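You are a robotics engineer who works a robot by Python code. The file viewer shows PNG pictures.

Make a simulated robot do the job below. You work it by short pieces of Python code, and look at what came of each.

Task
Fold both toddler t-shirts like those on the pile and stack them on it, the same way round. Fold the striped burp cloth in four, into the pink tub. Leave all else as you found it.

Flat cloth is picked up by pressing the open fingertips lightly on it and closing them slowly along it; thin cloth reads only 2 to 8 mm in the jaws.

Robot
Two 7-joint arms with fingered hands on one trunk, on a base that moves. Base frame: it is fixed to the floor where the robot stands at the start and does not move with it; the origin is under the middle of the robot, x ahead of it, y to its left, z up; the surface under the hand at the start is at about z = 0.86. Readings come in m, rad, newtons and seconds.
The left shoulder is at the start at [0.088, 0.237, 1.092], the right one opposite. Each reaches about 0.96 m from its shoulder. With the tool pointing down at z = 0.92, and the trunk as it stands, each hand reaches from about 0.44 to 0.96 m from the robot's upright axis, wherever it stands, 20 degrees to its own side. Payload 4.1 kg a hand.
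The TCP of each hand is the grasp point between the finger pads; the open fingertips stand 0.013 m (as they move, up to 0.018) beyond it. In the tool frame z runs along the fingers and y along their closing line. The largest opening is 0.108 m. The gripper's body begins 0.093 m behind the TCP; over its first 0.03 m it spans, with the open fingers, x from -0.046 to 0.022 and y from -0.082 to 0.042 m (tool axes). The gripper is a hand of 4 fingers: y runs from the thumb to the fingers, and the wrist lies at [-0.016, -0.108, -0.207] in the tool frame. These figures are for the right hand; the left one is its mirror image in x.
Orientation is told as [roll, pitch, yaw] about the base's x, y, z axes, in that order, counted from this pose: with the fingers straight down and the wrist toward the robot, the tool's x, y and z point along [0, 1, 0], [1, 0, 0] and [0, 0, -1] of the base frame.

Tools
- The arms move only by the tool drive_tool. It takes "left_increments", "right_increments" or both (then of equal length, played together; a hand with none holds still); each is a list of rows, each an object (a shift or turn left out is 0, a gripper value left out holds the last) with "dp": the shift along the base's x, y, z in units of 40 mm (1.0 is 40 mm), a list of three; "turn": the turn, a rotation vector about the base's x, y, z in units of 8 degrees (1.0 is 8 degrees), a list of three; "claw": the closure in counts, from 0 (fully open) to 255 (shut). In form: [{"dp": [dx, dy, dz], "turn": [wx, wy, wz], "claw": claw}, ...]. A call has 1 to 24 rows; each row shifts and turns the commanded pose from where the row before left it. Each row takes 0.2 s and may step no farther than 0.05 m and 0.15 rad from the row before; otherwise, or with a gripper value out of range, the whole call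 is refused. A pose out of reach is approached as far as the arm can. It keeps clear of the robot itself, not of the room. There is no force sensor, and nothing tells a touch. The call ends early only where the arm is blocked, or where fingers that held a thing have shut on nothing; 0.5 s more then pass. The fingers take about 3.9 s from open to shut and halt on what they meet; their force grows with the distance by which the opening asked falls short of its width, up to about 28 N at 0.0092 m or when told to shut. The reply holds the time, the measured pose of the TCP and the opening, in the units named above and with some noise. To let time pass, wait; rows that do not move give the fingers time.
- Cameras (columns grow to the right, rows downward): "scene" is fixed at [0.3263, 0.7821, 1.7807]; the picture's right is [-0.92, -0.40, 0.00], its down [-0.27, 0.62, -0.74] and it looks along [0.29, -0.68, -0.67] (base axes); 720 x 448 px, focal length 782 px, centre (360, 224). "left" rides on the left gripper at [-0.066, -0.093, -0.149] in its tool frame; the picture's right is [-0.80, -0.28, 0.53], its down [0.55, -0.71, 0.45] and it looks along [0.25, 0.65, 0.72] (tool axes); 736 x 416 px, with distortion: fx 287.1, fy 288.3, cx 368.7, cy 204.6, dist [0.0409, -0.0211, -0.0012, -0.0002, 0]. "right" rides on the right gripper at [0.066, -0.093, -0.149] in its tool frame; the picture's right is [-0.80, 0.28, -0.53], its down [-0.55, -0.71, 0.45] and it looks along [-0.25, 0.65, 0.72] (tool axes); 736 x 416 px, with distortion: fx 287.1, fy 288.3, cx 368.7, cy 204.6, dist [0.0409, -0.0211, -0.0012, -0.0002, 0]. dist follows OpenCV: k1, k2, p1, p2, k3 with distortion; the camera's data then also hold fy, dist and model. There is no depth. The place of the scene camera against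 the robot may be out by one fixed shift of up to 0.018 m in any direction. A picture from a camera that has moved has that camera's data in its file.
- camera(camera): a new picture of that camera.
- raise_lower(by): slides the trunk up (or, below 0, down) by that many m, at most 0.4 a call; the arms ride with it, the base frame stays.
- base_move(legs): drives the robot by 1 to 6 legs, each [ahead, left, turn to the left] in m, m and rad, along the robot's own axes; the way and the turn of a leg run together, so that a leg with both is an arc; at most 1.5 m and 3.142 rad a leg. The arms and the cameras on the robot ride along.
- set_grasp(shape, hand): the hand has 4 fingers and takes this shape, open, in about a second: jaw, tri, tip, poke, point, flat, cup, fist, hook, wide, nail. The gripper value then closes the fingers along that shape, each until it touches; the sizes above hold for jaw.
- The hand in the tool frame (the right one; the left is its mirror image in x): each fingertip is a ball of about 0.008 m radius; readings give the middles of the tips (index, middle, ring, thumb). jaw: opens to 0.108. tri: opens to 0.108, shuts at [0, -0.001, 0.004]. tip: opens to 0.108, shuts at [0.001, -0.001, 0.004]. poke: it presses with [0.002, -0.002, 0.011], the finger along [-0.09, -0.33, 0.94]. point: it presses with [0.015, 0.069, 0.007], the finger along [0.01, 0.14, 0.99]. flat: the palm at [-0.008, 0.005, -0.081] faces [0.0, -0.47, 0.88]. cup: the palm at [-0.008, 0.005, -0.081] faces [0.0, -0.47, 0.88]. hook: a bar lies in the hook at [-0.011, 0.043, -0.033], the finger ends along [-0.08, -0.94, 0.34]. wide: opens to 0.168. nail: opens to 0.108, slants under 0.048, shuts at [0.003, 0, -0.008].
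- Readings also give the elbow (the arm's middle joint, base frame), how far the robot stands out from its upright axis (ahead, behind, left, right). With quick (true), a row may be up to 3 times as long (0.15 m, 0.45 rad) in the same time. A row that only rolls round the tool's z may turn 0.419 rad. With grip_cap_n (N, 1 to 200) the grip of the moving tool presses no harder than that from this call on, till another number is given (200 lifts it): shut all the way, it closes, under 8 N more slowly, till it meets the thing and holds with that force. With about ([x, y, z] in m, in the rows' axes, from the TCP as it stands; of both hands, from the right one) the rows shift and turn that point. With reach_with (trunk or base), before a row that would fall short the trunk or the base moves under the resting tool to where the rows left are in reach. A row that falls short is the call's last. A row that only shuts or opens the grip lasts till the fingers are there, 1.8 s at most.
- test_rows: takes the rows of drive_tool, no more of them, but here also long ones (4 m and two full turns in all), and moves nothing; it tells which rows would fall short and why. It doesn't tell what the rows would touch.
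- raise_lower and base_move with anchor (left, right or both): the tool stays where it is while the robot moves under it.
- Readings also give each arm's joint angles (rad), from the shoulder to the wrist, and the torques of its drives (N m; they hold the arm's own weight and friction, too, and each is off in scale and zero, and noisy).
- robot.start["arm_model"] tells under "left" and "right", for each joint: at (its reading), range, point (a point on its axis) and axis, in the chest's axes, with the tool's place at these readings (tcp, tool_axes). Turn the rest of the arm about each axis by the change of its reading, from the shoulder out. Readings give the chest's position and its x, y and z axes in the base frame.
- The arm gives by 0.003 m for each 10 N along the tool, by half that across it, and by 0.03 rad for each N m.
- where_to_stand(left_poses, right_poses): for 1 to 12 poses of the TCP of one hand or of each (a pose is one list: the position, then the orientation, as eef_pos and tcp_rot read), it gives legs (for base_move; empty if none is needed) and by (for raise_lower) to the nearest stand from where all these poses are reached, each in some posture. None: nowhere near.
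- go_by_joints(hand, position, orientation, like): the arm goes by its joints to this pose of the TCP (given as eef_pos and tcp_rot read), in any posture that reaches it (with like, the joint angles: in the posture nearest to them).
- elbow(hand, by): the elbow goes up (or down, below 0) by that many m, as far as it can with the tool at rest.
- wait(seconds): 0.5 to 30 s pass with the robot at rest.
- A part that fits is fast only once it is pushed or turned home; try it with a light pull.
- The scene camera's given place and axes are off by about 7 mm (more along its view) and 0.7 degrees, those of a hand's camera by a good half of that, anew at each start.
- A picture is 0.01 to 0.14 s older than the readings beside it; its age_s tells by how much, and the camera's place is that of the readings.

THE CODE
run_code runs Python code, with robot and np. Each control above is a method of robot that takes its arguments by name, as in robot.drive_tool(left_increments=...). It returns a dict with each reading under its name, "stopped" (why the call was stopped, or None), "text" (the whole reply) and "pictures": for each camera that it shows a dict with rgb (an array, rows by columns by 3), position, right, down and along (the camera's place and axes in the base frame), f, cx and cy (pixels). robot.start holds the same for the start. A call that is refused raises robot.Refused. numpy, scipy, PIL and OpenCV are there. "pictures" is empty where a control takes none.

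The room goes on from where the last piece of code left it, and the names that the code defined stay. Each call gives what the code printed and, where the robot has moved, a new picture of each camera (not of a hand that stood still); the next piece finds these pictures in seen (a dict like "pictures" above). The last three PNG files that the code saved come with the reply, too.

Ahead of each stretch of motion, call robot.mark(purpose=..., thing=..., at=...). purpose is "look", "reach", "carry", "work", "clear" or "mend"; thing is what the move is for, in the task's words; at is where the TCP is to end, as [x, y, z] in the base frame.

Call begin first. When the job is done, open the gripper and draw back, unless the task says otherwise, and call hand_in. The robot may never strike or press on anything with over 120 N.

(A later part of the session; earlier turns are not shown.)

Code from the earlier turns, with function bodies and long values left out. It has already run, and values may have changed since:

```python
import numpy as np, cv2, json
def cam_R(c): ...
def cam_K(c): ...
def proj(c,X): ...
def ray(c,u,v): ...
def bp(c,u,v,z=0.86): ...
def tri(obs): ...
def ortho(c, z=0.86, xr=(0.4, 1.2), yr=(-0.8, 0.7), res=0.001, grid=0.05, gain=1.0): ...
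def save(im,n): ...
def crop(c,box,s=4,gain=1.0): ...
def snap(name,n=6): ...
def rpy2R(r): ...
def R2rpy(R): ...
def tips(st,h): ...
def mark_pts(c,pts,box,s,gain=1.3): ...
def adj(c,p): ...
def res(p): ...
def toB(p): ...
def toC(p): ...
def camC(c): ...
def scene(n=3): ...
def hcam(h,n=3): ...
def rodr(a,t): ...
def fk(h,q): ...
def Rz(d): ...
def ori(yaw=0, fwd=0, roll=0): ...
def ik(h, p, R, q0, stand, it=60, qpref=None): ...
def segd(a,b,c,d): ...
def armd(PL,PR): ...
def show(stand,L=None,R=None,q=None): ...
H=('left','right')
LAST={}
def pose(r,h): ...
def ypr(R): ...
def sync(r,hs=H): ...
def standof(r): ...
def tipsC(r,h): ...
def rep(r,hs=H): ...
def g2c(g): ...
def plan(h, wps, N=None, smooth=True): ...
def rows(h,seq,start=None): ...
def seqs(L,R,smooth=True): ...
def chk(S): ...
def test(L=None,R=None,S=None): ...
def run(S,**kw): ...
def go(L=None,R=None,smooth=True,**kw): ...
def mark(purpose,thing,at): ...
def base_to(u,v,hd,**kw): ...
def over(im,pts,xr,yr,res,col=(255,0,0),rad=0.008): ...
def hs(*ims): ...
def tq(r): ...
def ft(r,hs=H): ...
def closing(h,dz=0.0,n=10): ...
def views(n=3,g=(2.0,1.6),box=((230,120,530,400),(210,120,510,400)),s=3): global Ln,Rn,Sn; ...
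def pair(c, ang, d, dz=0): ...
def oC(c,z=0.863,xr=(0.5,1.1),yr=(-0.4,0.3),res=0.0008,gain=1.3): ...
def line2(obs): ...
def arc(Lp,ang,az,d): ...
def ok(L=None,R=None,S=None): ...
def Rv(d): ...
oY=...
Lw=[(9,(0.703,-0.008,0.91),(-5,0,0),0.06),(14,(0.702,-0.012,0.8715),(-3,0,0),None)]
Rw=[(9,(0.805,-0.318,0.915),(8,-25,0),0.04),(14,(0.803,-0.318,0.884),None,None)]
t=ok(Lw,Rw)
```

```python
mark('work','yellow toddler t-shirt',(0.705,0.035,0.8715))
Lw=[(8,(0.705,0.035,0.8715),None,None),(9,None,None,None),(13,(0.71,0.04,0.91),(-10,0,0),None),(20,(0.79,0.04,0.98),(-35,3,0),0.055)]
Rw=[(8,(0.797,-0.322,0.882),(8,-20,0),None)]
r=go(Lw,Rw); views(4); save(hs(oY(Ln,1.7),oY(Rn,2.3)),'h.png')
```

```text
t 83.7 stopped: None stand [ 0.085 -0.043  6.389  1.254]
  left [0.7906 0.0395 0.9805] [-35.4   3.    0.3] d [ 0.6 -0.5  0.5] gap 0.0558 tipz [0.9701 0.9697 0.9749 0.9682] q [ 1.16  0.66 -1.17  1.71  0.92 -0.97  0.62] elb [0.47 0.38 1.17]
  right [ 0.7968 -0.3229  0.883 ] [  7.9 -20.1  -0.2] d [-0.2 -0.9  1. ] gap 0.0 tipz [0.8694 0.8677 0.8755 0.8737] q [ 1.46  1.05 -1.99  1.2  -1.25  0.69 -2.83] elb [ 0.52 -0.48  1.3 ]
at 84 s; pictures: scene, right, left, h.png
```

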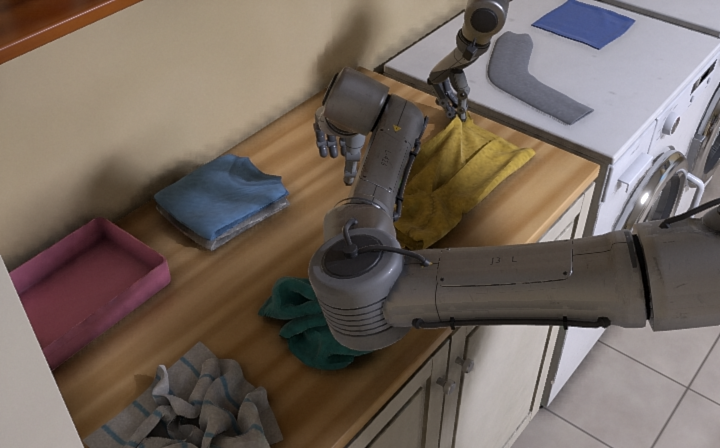

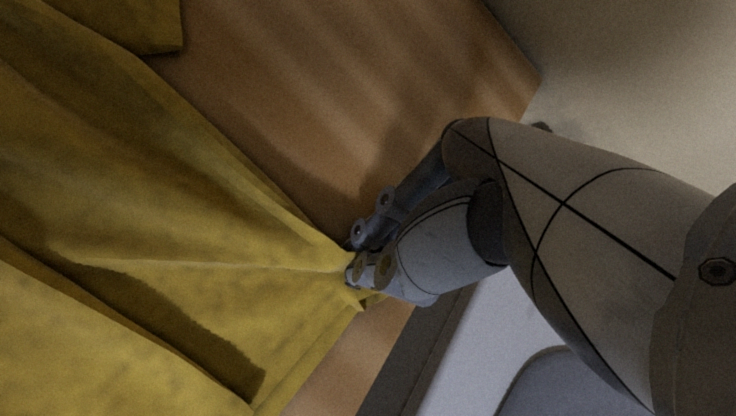

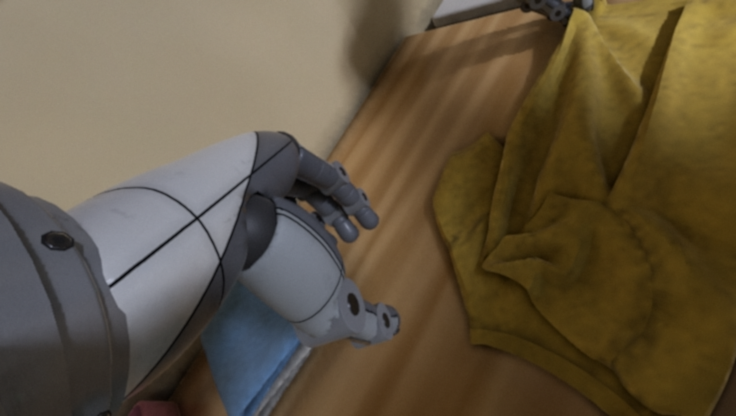

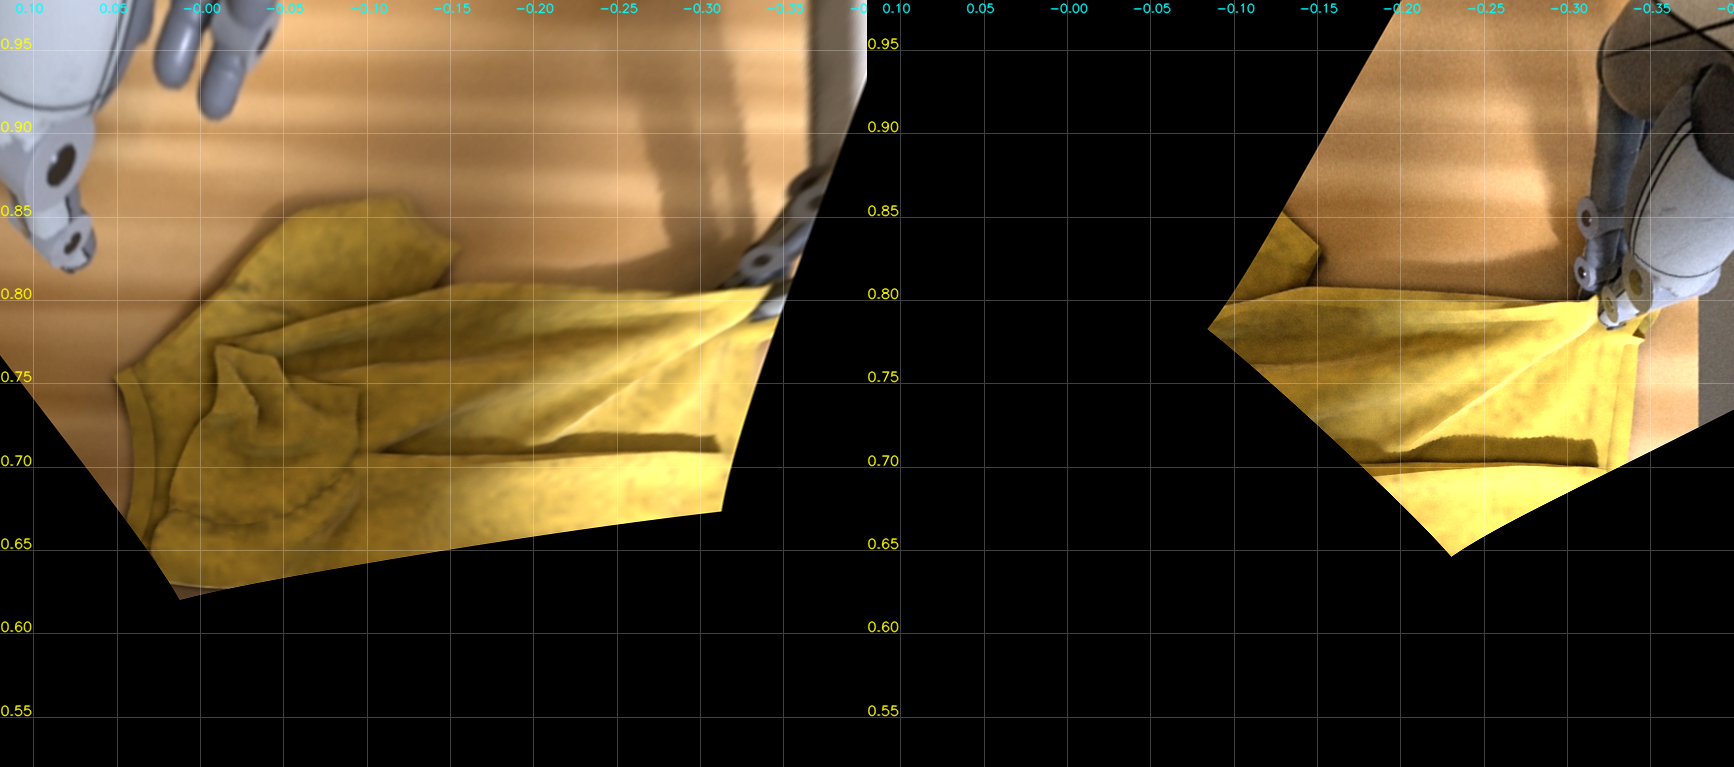

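```python
Lw=[(8,(0.831,-0.095,0.905),(-62,1.5,0),0.055),(13,(0.832,-0.101,0.8705),None,None)]
t=ok(Lw,None); print(t)
if t.startswith('every'):
    mark('reach','yellow toddler t-shirt',Lw[-1][1]); r=go(Lw,None); ft(r,['left']); A1=hcam('left')
    r=go([(9,(0.832,-0.101,0.8705),(-62,4,0),0.013),(10,None,None,0.0),(13,None,None,0.0)],None,smooth=False); ft(r,['left'])
    views(4); save(hs(crop(A1,(260,140,500,380),4,1.8),crop(Ln,(260,140,500,380),4,1.8)),'h.png')
```

```text
every row is in reach
t 86.8 stopped: None stand [ 0.085 -0.043  6.389  1.255]
  left [ 0.8332 -0.1015  0.8744] [-62.1   1.1   0.5] d [ 1.2 -0.5  3.9] gap 0.0559 tipz [0.8628 0.8625 0.8677 0.8629] q [ 1.26  0.18 -1.23  0.96  1.42 -0.78 -0.27] elb [0.51 0.2  1.15]
  tips left [[-0.0091, 0.0352, 0.0042], [0.0101, 0.0349, 0.0047], [0.0282, 0.036, -0.0004], [0.0047, -0.0362, 0.0029]]
t 90.1 stopped: None stand [ 0.085 -0.043  6.389  1.255]
  left [ 0.833  -0.1023  0.8726] [-62.    4.3   0.1] d [ 1.  -1.3  2.1] gap 0.0074 tipz [0.8614 0.8614 0.8648 0.863 ] q [ 1.23  0.2  -1.21  1.    1.41 -0.74 -0.28] elb [0.51 0.21 1.14]
  tips left [[-0.0106, 0.0118, 0.0041], [0.0102, 0.0136, 0.0043], [0.0276, 0.0086, 0.0005], [-0.0018, -0.0049, 0.0012]]
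at 90 s; pictures: scene, left, h.png
```

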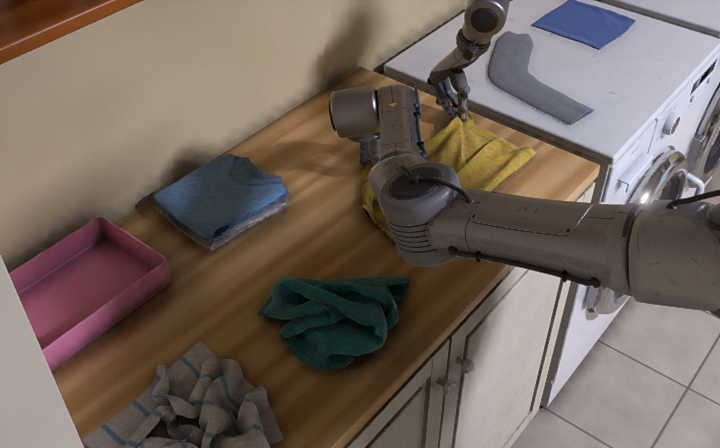

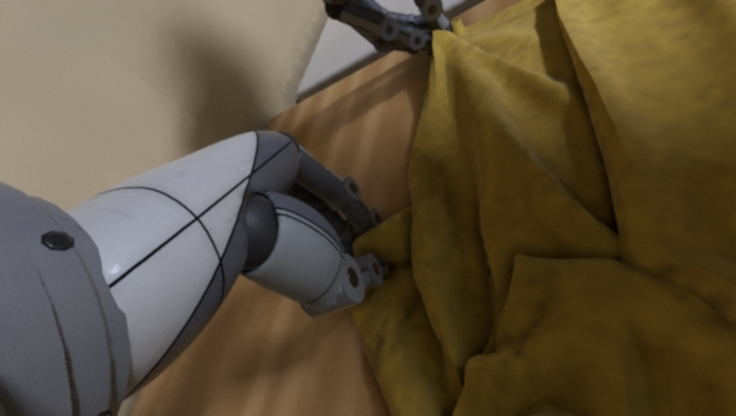

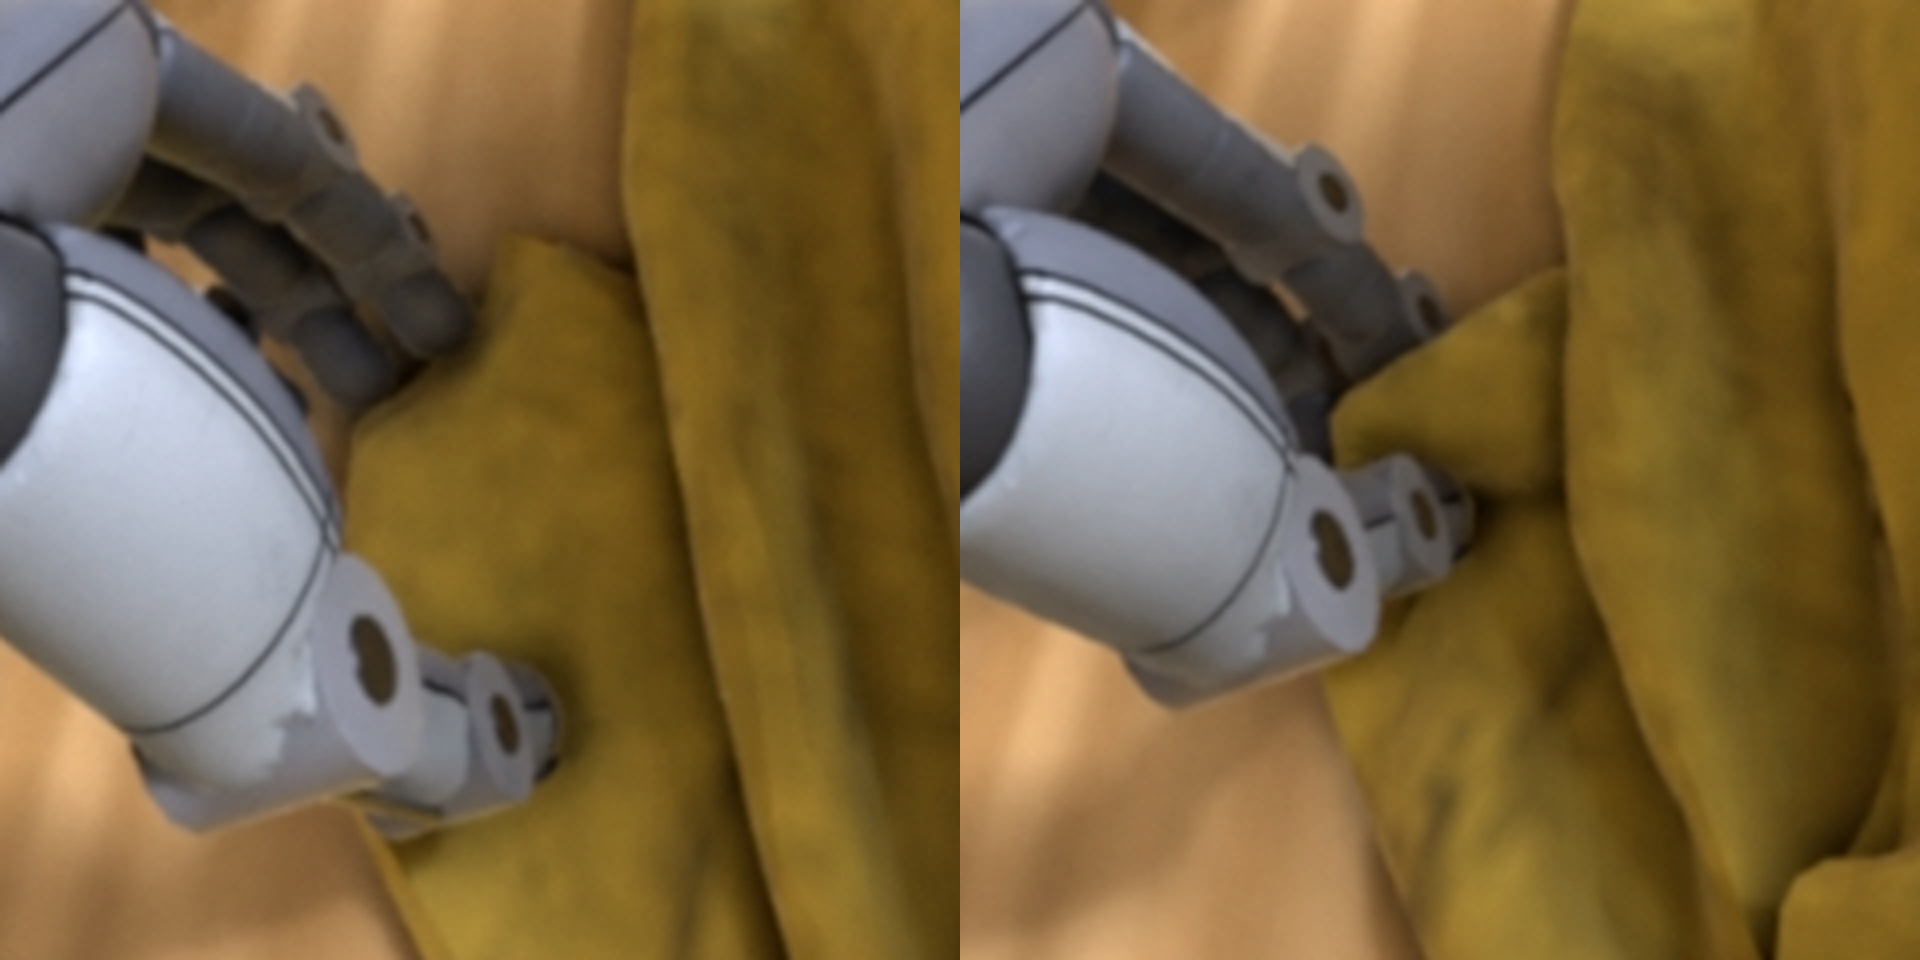

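```python
Lw=[(3,(0.84,-0.097,0.887),(-58,6,0),None),(11,(0.905,-0.055,0.905),(-30,12,0),None)]
Rw=[(11,(0.808,-0.314,0.885),(8,-15,0),None)]
t=ok(Lw,Rw); print(t)
if t.startswith('every'):
    mark('work','yellow toddler t-shirt',Lw[-1][1]); r=go(Lw,Rw); views(4); save(hs(oY(Ln,1.7),oY(Sn,1.6)),'h.png')
```

```text
every row is in reach
t 92.9 stopped: None stand [ 0.085 -0.043  6.389  1.255]
  left [ 0.905  -0.0561  0.9054] [-30.5  12.1   0.4] d [-0.  -1.1  0.4] gap 0.0 tipz [0.8956 0.8951 0.8988 0.8961] q [ 1.16  0.23 -1.17  1.03  0.73 -0.66  0.57] elb [0.5  0.23 1.12]
  right [ 0.8079 -0.3144  0.8861] [  8.  -15.4  -0.2] d [-0.1 -0.4  1.1] gap 0.0 tipz [0.8726 0.8709 0.8785 0.876 ] q [ 1.48  1.05 -2.    1.23 -1.32  0.6  -2.74] elb [ 0.52 -0.48  1.31]
at 93 s; pictures: scene, right, left, h.png
```

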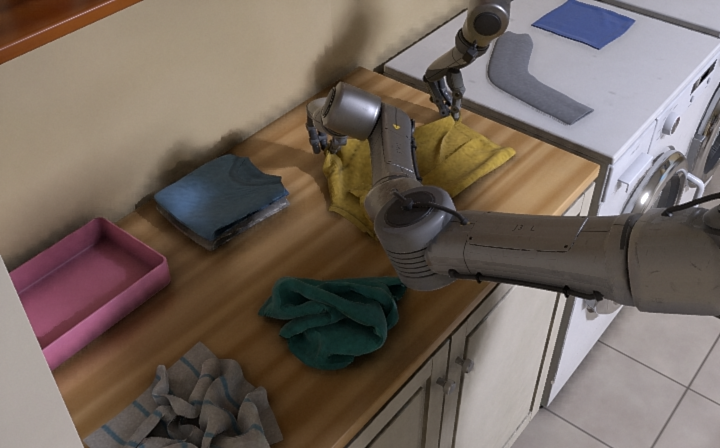

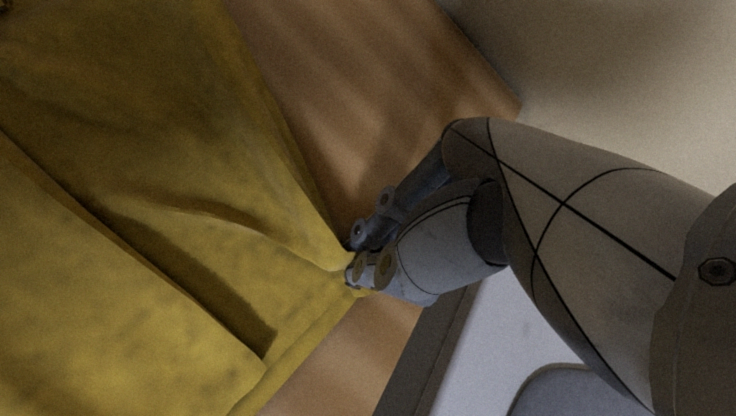

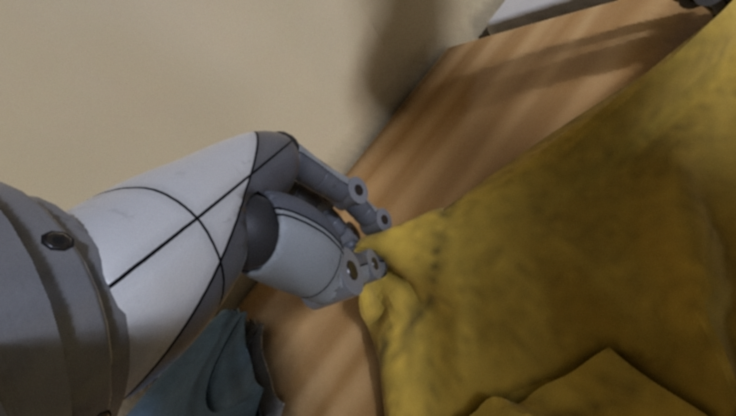

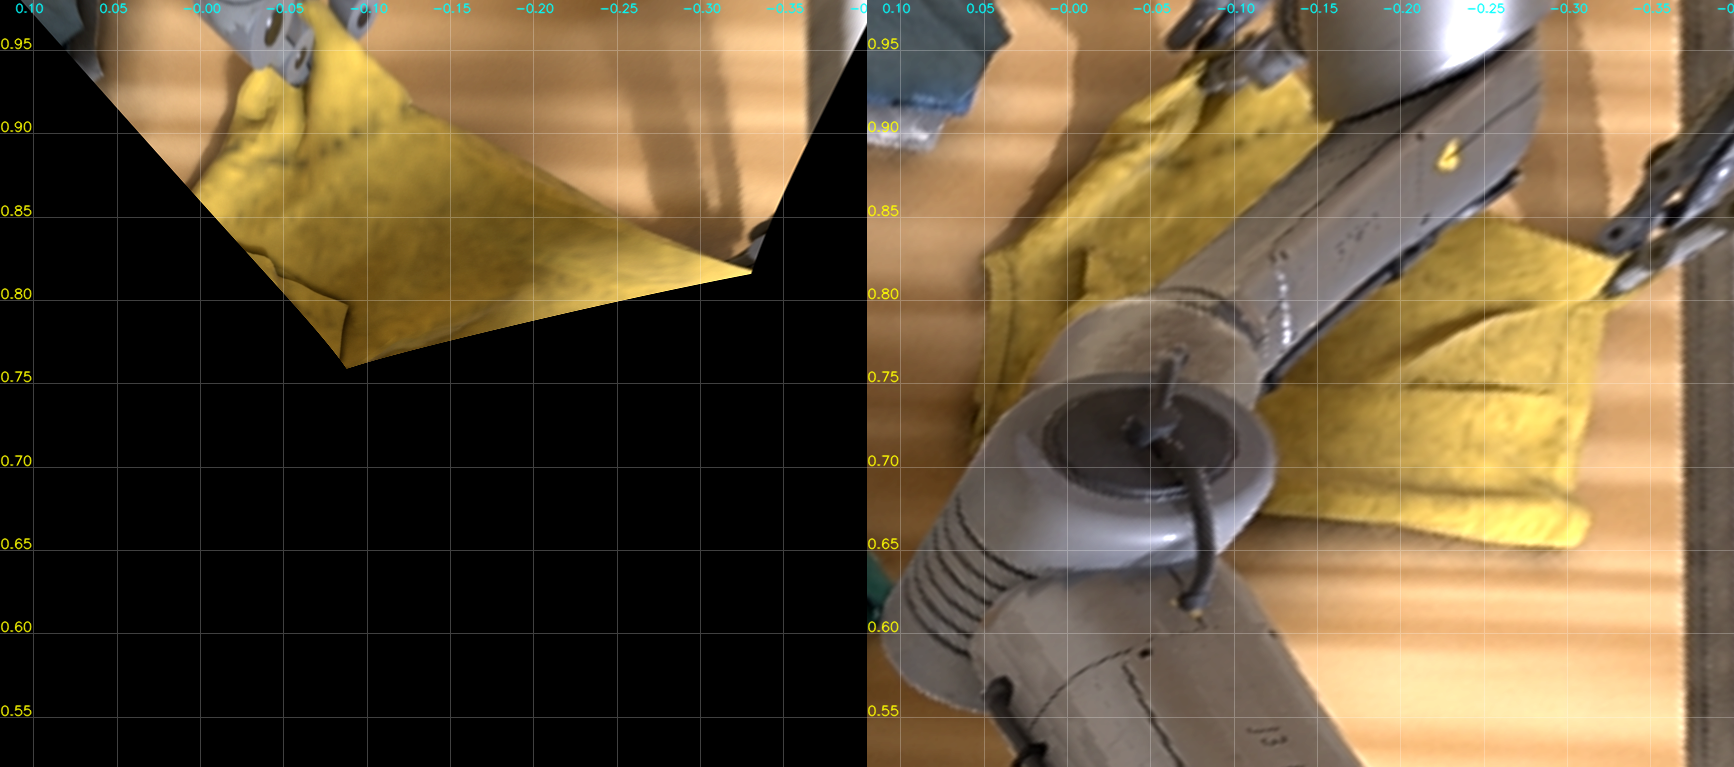

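```python
Lw=[(4,(0.885,-0.052,0.93),(-28,18,0),None),(9,(0.825,-0.045,0.943),(-25,27,0),None),(14,(0.772,-0.04,0.915),(-20,36,0),None),(16,(0.755,-0.038,0.897),(-20,38,0),None)]
Rw=[(4,(0.832,-0.312,0.897),(5,-5,0),None),(9,(0.805,-0.308,0.912),(2,12,0),None),(14,(0.772,-0.304,0.897),(-2,28,0),None),(16,(0.762,-0.303,0.887),(-3,32,0),None)]
t=ok(Lw,Rw); print(t)
if t.startswith('every'):
    mark('work','yellow toddler t-shirt',Lw[-1][1]); r=go(Lw,Rw); views(4); save(hs(oY(Ln,1.7),oY(Sn,1.6)),'h.png')
```

```text
right hand would fall short: row 12, 13, 14, 15, 16 (row 12: joint 5 at its end (1 is at the shoulder); short by 0.003 m and 0.017 rad; another postur
at 93 s; pictures: scene
```

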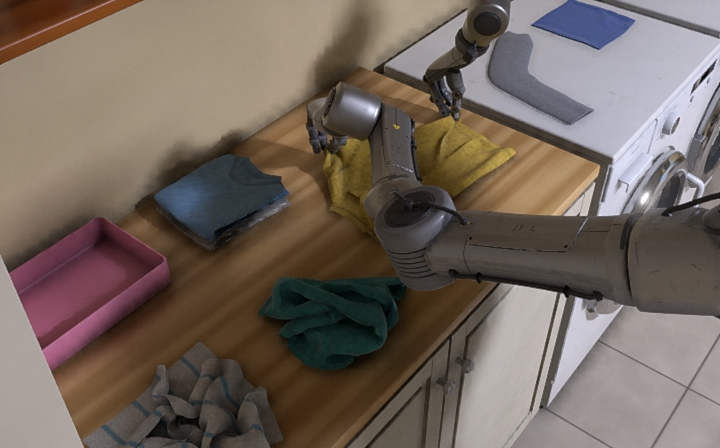

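```python
for f,y,ro in [(25,5,-8),(22,5,-5),(18,5,0),(14,5,0)]:
    Rw=[(4,(0.832,-0.312,0.897),(6,-7,0),None),(9,(0.805,-0.308,0.912),(y,f*0.3,ro*.5),None),(14,(0.772,-0.304,0.897),(y,f*0.85,ro),None),(16,(0.762,-0.303,0.887),(y,f,ro),None)]
    t=ok(Lw,Rw); print(f,t)
    if t.startswith('every'): break
if t.startswith('every'):
    mark('work','yellow toddler t-shirt',Lw[-1][1]); r=go(Lw,Rw); views(4); save(hs(oY(Ln,1.7),oY(Sn,1.6)),'h.png')
```

```text
25 right hand would fall short: row 14, 15, 16 (row 14: joint 5 at its end (1 is at the shoulder); short by 0.006 m and 0.035 rad; another posture of the
22 every row is in reach
t 98.8 stopped: None stand [ 0.085 -0.043  6.389  1.255]
  left [ 0.7547 -0.0381  0.8973] [-20.3  38.1   0.5] d [-0.3 -0.1  0.3] gap 0.0 tipz [0.8925 0.8925 0.8915 0.8876] q [ 0.51  0.29 -0.96  1.63 -0.48 -0.7   1.11] elb [0.33 0.29 0.94]
  right [ 0.7618 -0.3038  0.8881] [ 5.  21.9 -5. ] d [-0.2 -0.8  1.1] gap 0.0 tipz [0.8759 0.8765 0.8821 0.8725] q [ 0.25  0.83 -0.24  1.92 -2.86  1.   -2.53] elb [ 0.32 -0.53  1.01]
at 99 s; pictures: scene, right, left, h.png
```

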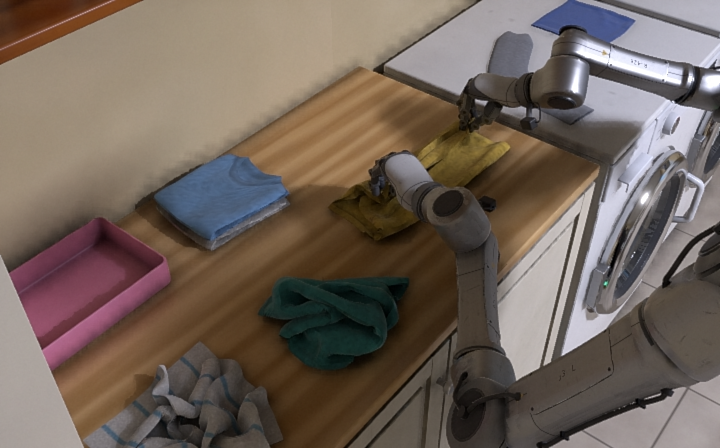

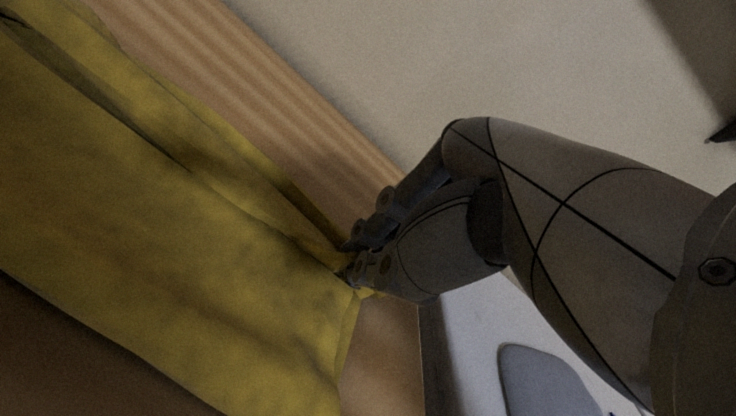

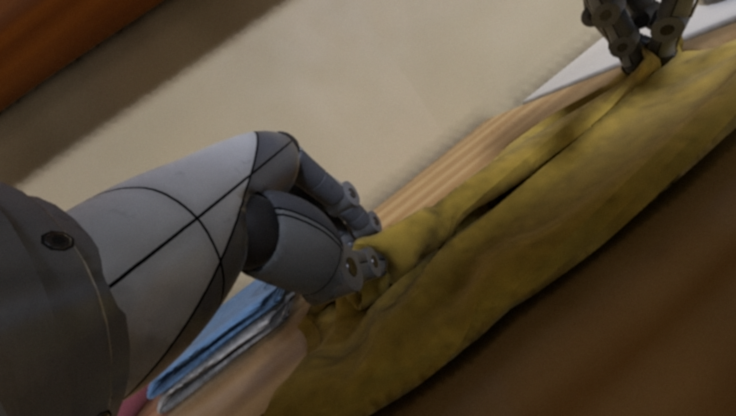

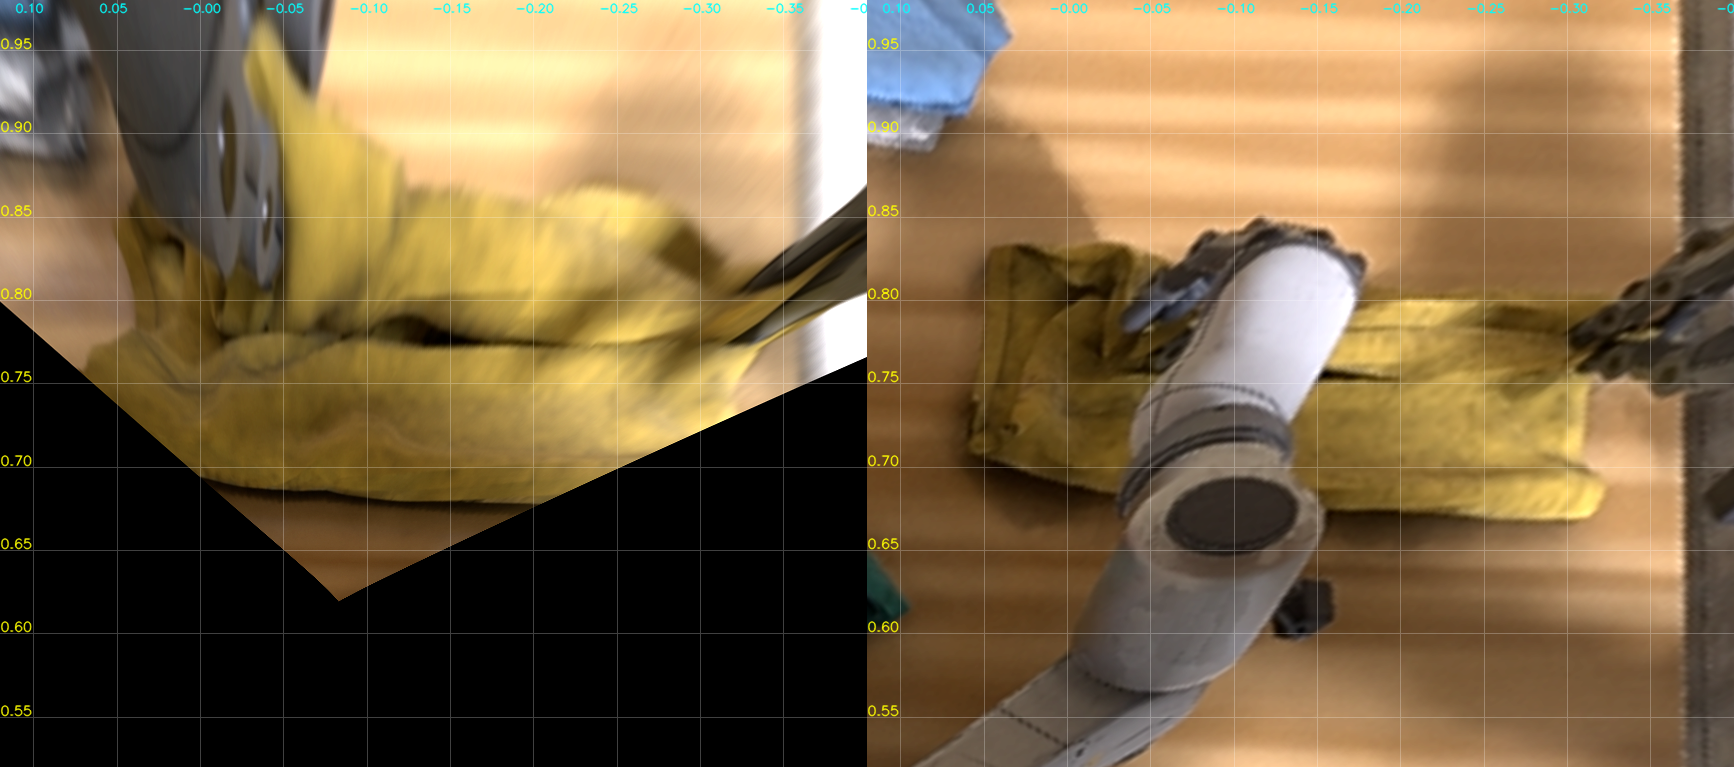

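```python
Lw=[(5,(0.748,-0.038,0.902),(-20,30,0),0.028),(10,(0.712,-0.04,0.897),(-15,0,0),0.04),(13,(0.69,-0.035,0.912),(-15,-5,0),0.045),(22,(0.74,0.08,1.0),(-45,5,0),0.055)]
Rw=[(5,(0.757,-0.303,0.893),(5,17,-3),0.025),(9,(0.745,-0.305,0.912),(8,8,0),0.035),(13,(0.74,-0.31,0.94),(12,3,0),0.04),(22,(0.74,-0.30,1.02),(25,0,0),0.055)]
t=ok(Lw,Rw); print(t)
if t.startswith('every'):
    mark('clear','yellow toddler t-shirt',Lw[-1][1]); r=go(Lw,Rw); views(4); save(hs(oY(Ln,1.7),oY(Rn,2.3)),'h.png'); save(oY(Sn,1.6),'c.png')
```

```text
every row is in reach
t 104.2 stopped: None stand [ 0.085 -0.043  6.389  1.256]
  left [0.7395 0.0803 0.9998] [-45.    5.3   0.3] d [-0.5  0.3 -0.2] gap 0.0538 tipz [0.9914 0.9895 0.9957 0.9855] q [ 0.87  0.65 -0.75  1.9   0.95 -1.2   0.26] elb [0.42 0.4  1.09]
  right [ 0.7402 -0.3007  1.0218] [24.7 -0.1 -0.4] d [ 0.2 -0.7  1.8] gap 0.054 tipz [1.0104 1.0095 1.0137 1.0113] q [ 0.59  1.08 -0.28  1.74 -2.01  1.3  -2.98] elb [ 0.4  -0.57  1.13]
at 104 s; pictures: scene, right, left, h.png, c.png
```

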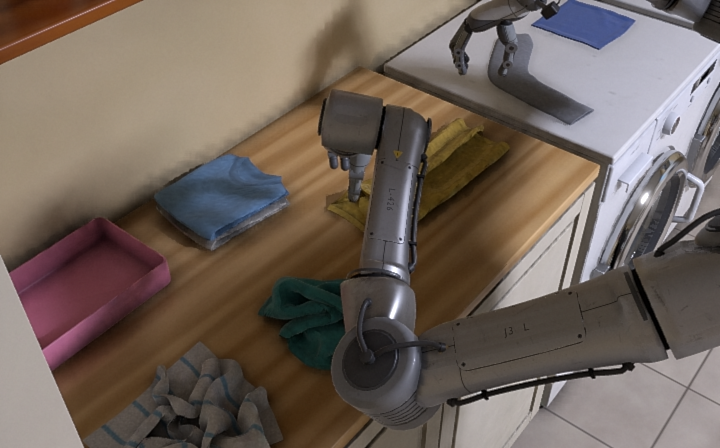

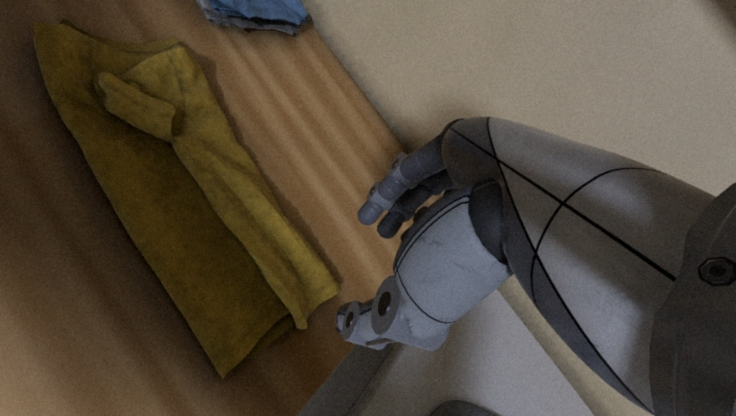

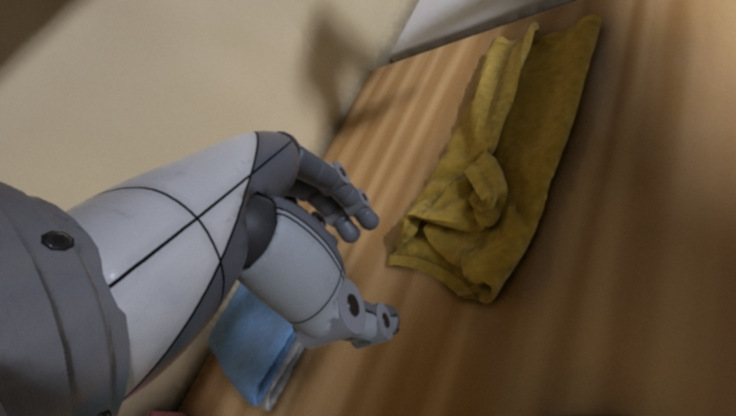

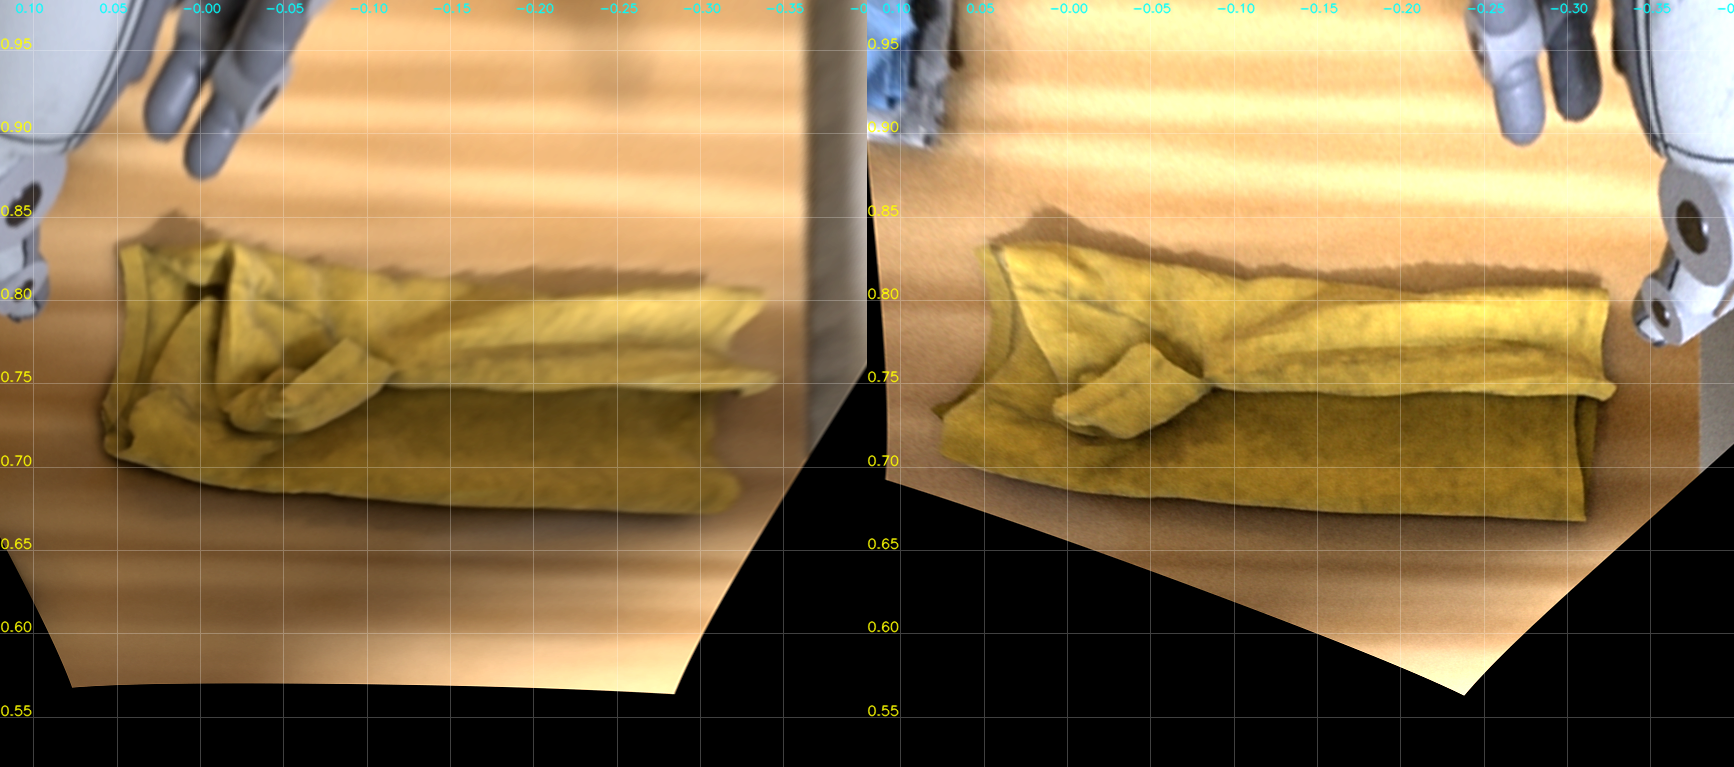

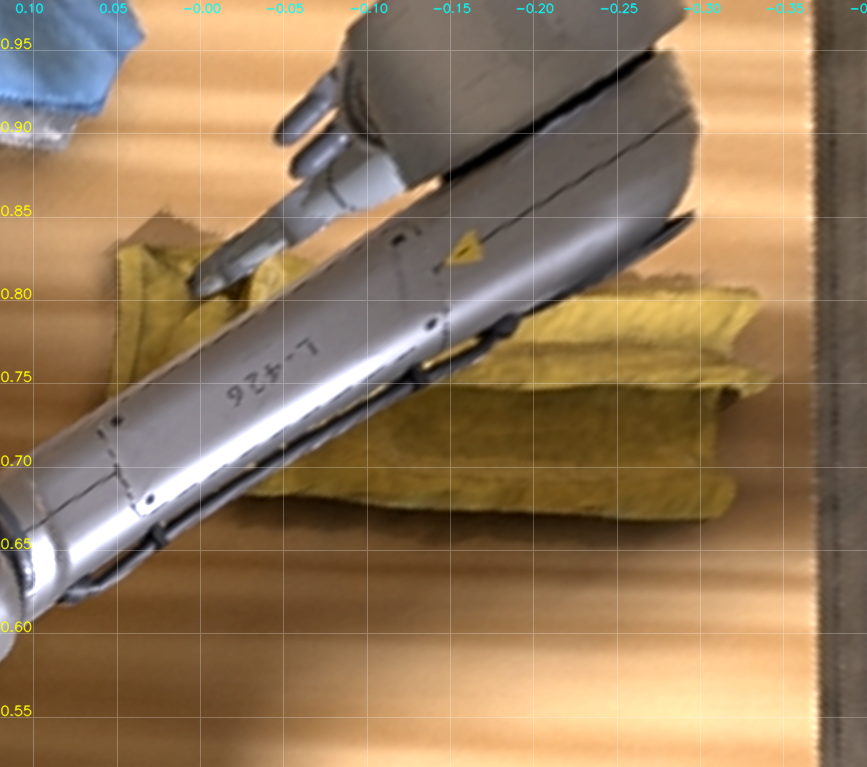

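```python
Lw=[(8,(0.7475,-0.028,0.915),(-5,0,0),0.069),(12,(0.7475,-0.03,0.8775),(-5,1,0),None),(13,None,None,None),(21,(0.7675,-0.032,0.8765),(-5,1,0),0.108),(22,None,None,None)]
Rw=[(8,(0.7525,-0.27,0.915),(2,0,0),0.039),(12,(0.7525,-0.27,0.8765),(0,1.5,0),None),(13,None,None,None),(21,(0.7325,-0.27,0.8765),(0,1,0),0.085),(22,None,None,None)]
t=ok(Lw,Rw); print(t)
if t.startswith('every'):
    mark('work','yellow toddler t-shirt',Lw[-2][1]); r=go(Lw,Rw); views(4); save(hs(oY(Ln,1.7),oY(Rn,2.3)),'h.png'); save(oY(Sn,1.6),'c.png')
```

```text
every row is in reach
t 109.2 stopped: None stand [ 0.085 -0.043  6.389  1.256]
  left [ 0.7667 -0.0317  0.8771] [-5.1  1.2  0.1] d [-0.8  0.3  0.6] gap 0.1039 tipz [0.8667 0.8661 0.8703 0.8651] q [ 0.84  0.21 -0.98  1.52  0.26 -1.37  1.01] elb [0.43 0.25 1.02]
  right [ 0.7329 -0.2709  0.8777] [-0.1  1.3 -0.2] d [ 0.4 -0.9  1.2] gap 0.0886 tipz [0.8663 0.8664 0.8713 0.8655] q [ 0.46  0.88 -0.41  1.82 -2.57  1.3  -2.42] elb [ 0.39 -0.53  1.05]
at 110 s; pictures: scene, right, left, h.png, c.png
```

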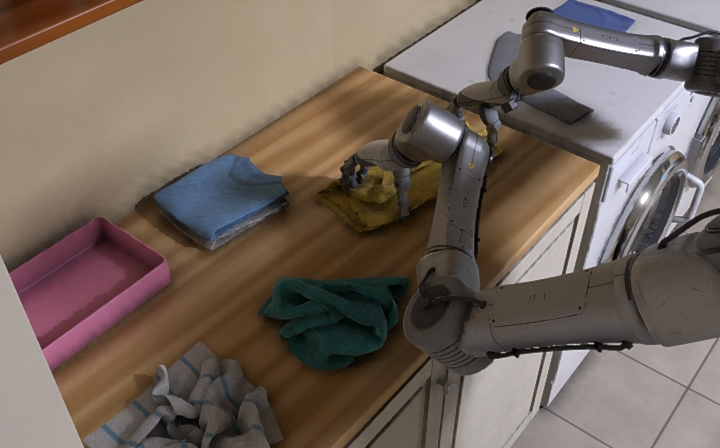

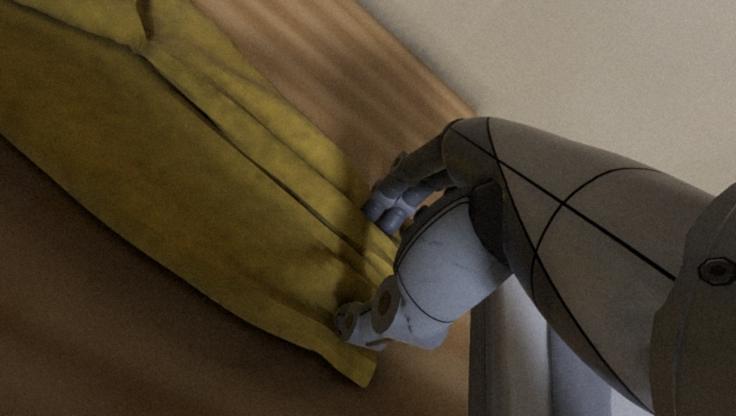

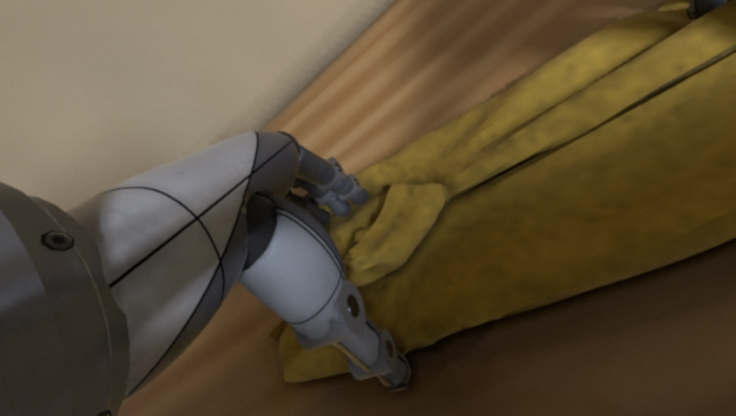

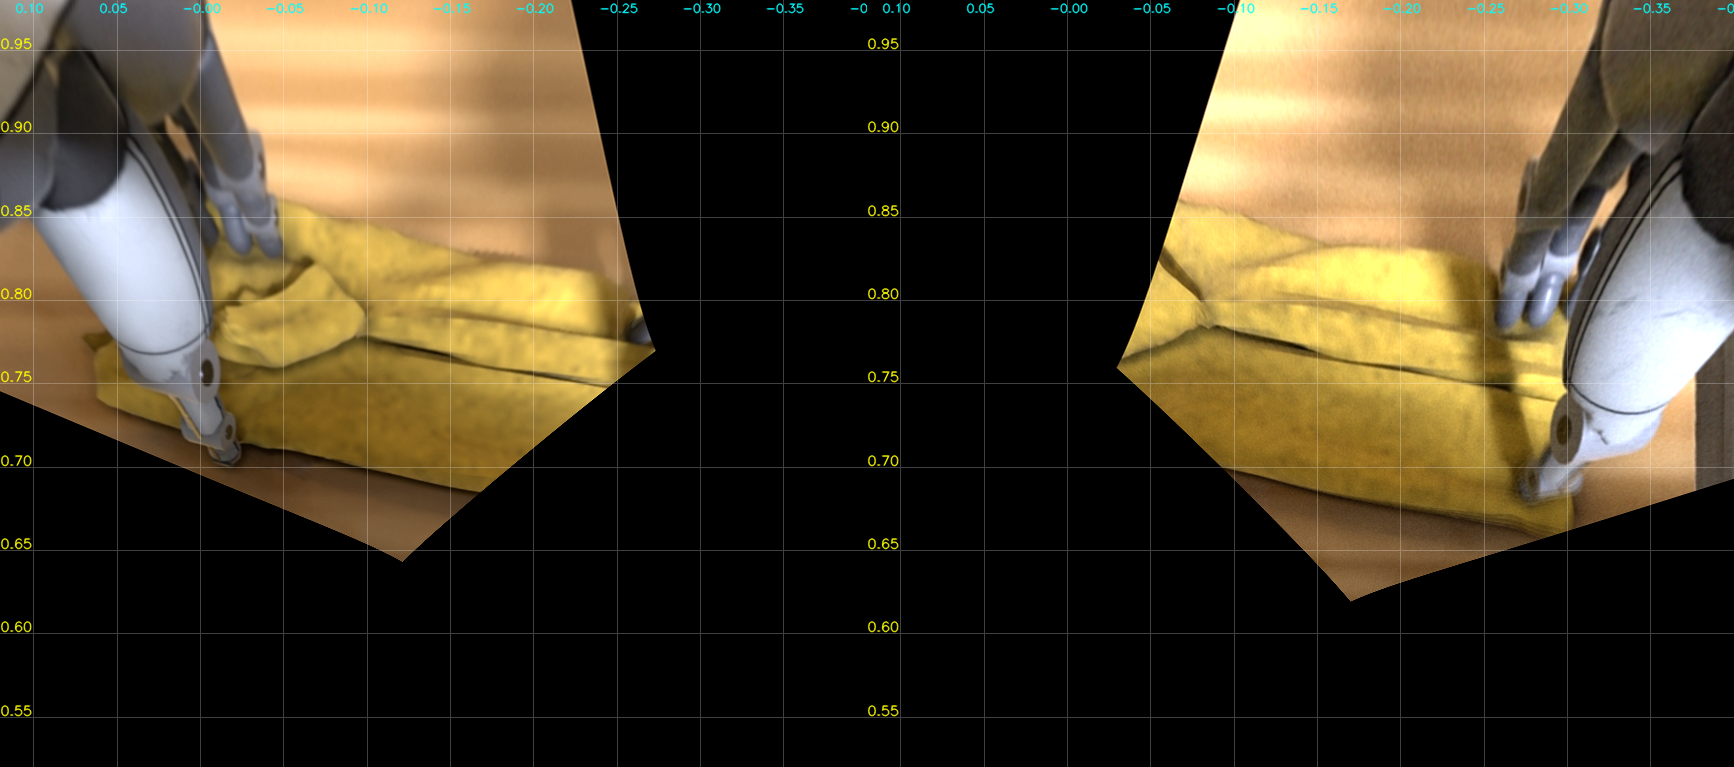

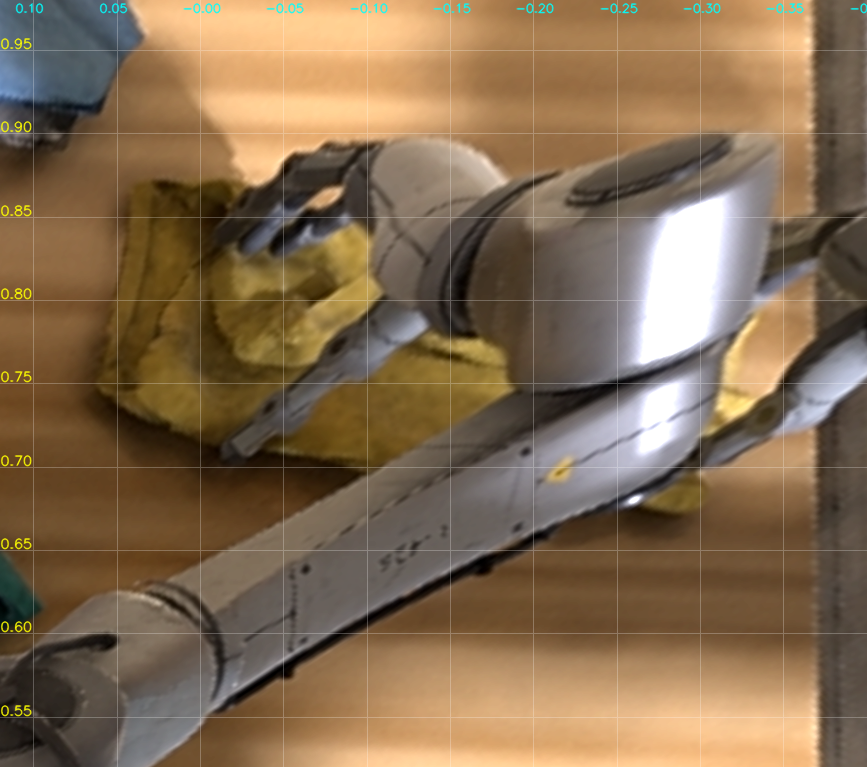

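```python
def fakecam(h,p,R):
    sg=1 if h=='right' else -1; c=dict(Rn if h=='right' else Ln); p0,R0_=pose(LAST['r'],h)
    for k in('right','down','along'): c[k]=R@R0_.T@c[k]
    c['position']=np.array(p)+R@R0_.T@(c['position']-p0); return c
c=fakecam('right',(0.575,-0.301,0.928),ori(20,0,0))
for z in (0.05,0.15,0.25,0.35):
    print(z,[np.round(Rz(6.39).T@(bp(c,*uv,z)-[0.085,-0.043,0]),3)[:2] for uv in [(0,331),(57,378),(50,415)]])
qn={h:np.array(r[h+'_joint angles']) for h in H}
for b in [(0.15,-0.02,-8),(0.16,0.02,-8)]:
    print(b)
    q=show((*b,1.255),((0.735,-0.295,0.872),(-102,0,0)),None,qn)
    q=show((*b,1.255),((0.77,-0.13,1.04),(-102,15,0)),None,q)
    q=show((*b,1.255),((0.81,0.03,0.90),(-102,35,0)),None,q)
    q=show((*b,1.255),((0.77,-0.12,0.88),(-102,-25,0)),None,q)
    q=show((*b,1.2),((0.98,0.05,1.08),(-96,10,0)),None,q)
    q=show((*b,1.2),((0.99,0.22,0.92),(-96,35,0)),None,q)
    q=show((*b,1.2),((0.99,0.22,0.92),(-85,35,10)),None,q)
```

```text
0.05 [array([0.26 , 0.061]), array([ 0.263, -0.101]), array([ 0.212, -0.153])]
0.15 [array([0.269, 0.029]), array([ 0.272, -0.117]), array([ 0.226, -0.164])]
0.25 [array([ 0.278, -0.003]), array([ 0.281, -0.133]), array([ 0.24 , -0.175])]
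0.35 [array([ 0.287, -0.035]), array([ 0.29, -0.15]), array([ 0.253, -0.186])]
(0.15, -0.02, -8)
  left ((0.735, -0.295, 0.872), (-102, 0, 0)) err 0.000 0.0 [ 1.29  0.18 -1.34  1.19  1.63 -0.84 -0.54] elbow [0.62 0.11 1.16] wrist [ 0.77 -0.19  1.08]
  left ((0.77, -0.13, 1.04), (-102, 15, 0)) err 0.000 0.0 [ 1.14  0.68 -0.91  1.65  1.82 -1.03 -0.64] elbow [0.63 0.3  1.18] wrist [0.82 0.02 1.21]
  left ((0.81, 0.03, 0.9), (-102, 35, 0)) err 0.000 0.0 [ 0.72  0.62 -0.45  1.23  2.04 -1.36 -1.36] elbow [0.55 0.34 1.05] wrist [0.87 0.23 1.01]
  left ((0.77, -0.12, 0.88), (-102, -25, 0)) err 0.000 0.0 [ 1.22  0.4  -1.27  1.43  1.37 -1.29 -0.41] elbow [0.63 0.19 1.16] wrist [ 0.79 -0.11  1.11]
  left ((0.98, 0.05, 1.08), (-96, 10, 0)) err 0.041 5.6 [ 1.61  0.43 -0.44  0.27  1.56 -1.67 -1.39] elbow [0.65 0.17 1.28] wrist [0.99 0.16 1.3 ]
  left ((0.99, 0.22, 0.92), (-96, 35, 0)) err 0.217 20.9 [ 1.21  0.6   0.3   0.49  1.79 -1.82 -1.39] elbow [0.63 0.3  1.16] wrist [0.97 0.37 1.15]
  left ((0.99, 0.22, 0.92), (-85, 35, 10)) err 0.070 10.0 [ 0.96  0.61  0.17  0.43  1.58 -1.56 -1.58] elbow [0.6  0.33 1.07] wrist [0.91 0.43 0.97]
(0.16, 0.02, -8)
  left ((0.735, -0.295, 0.872), (-102, 0, 0)) err 0.000 0.0 [ 1.3   0.07 -1.3   1.06  1.6  -0.87 -0.55] elbow [0.62 0.11 1.15] wrist [ 0.77 -0.19  1.08]
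  left ((0.77, -0.13, 1.04), (-102, 15, 0)) err 0.000 0.0 [ 1.16  0.6  -0.92  1.63  1.75 -1.01 -0.57] elbow [0.64 0.31 1.17] wrist [0.82 0.02 1.21]
  left ((0.81, 0.03, 0.9), (-102, 35, 0)) err 0.000 0.0 [ 0.71  0.58 -0.48  1.29  2.01 -1.28 -1.31] elbow [0.56 0.37 1.04] wrist [0.87 0.23 1.01]
  left ((0.77, -0.12, 0.88), (-102, -25, 0)) err 0.000 0.0 [ 1.26  0.31 -1.29  1.36  1.37 -1.28 -0.38] elbow [0.64 0.2  1.16] wrist [ 0.79 -0.11  1.11]
  left ((0.98, 0.05, 1.08), (-96, 10, 0)) err 0.006 0.5 [ 1.5   0.44 -0.43  0.44  1.58 -1.63 -1.23] elbow [0.66 0.22 1.23] wrist [1.   0.19 1.26]
  left ((0.99, 0.22, 0.92), (-96, 35, 0)) err 0.216 21.7 [ 1.5   0.61 -0.03  0.31  1.47 -1.87 -1.7 ] elbow [0.66 0.3  1.26] wrist [0.99 0.36 1.28]
  left ((0.99, 0.22, 0.92), (-85, 35, 10)) err 0.000 0.0 [ 1.21  0.58  0.26  0.14  1.4  -1.54 -1.81] elbow [0.65 0.33 1.15] wrist [0.95 0.42 1.03]
at 110 s; pictures: none, as the robot has not moved
```

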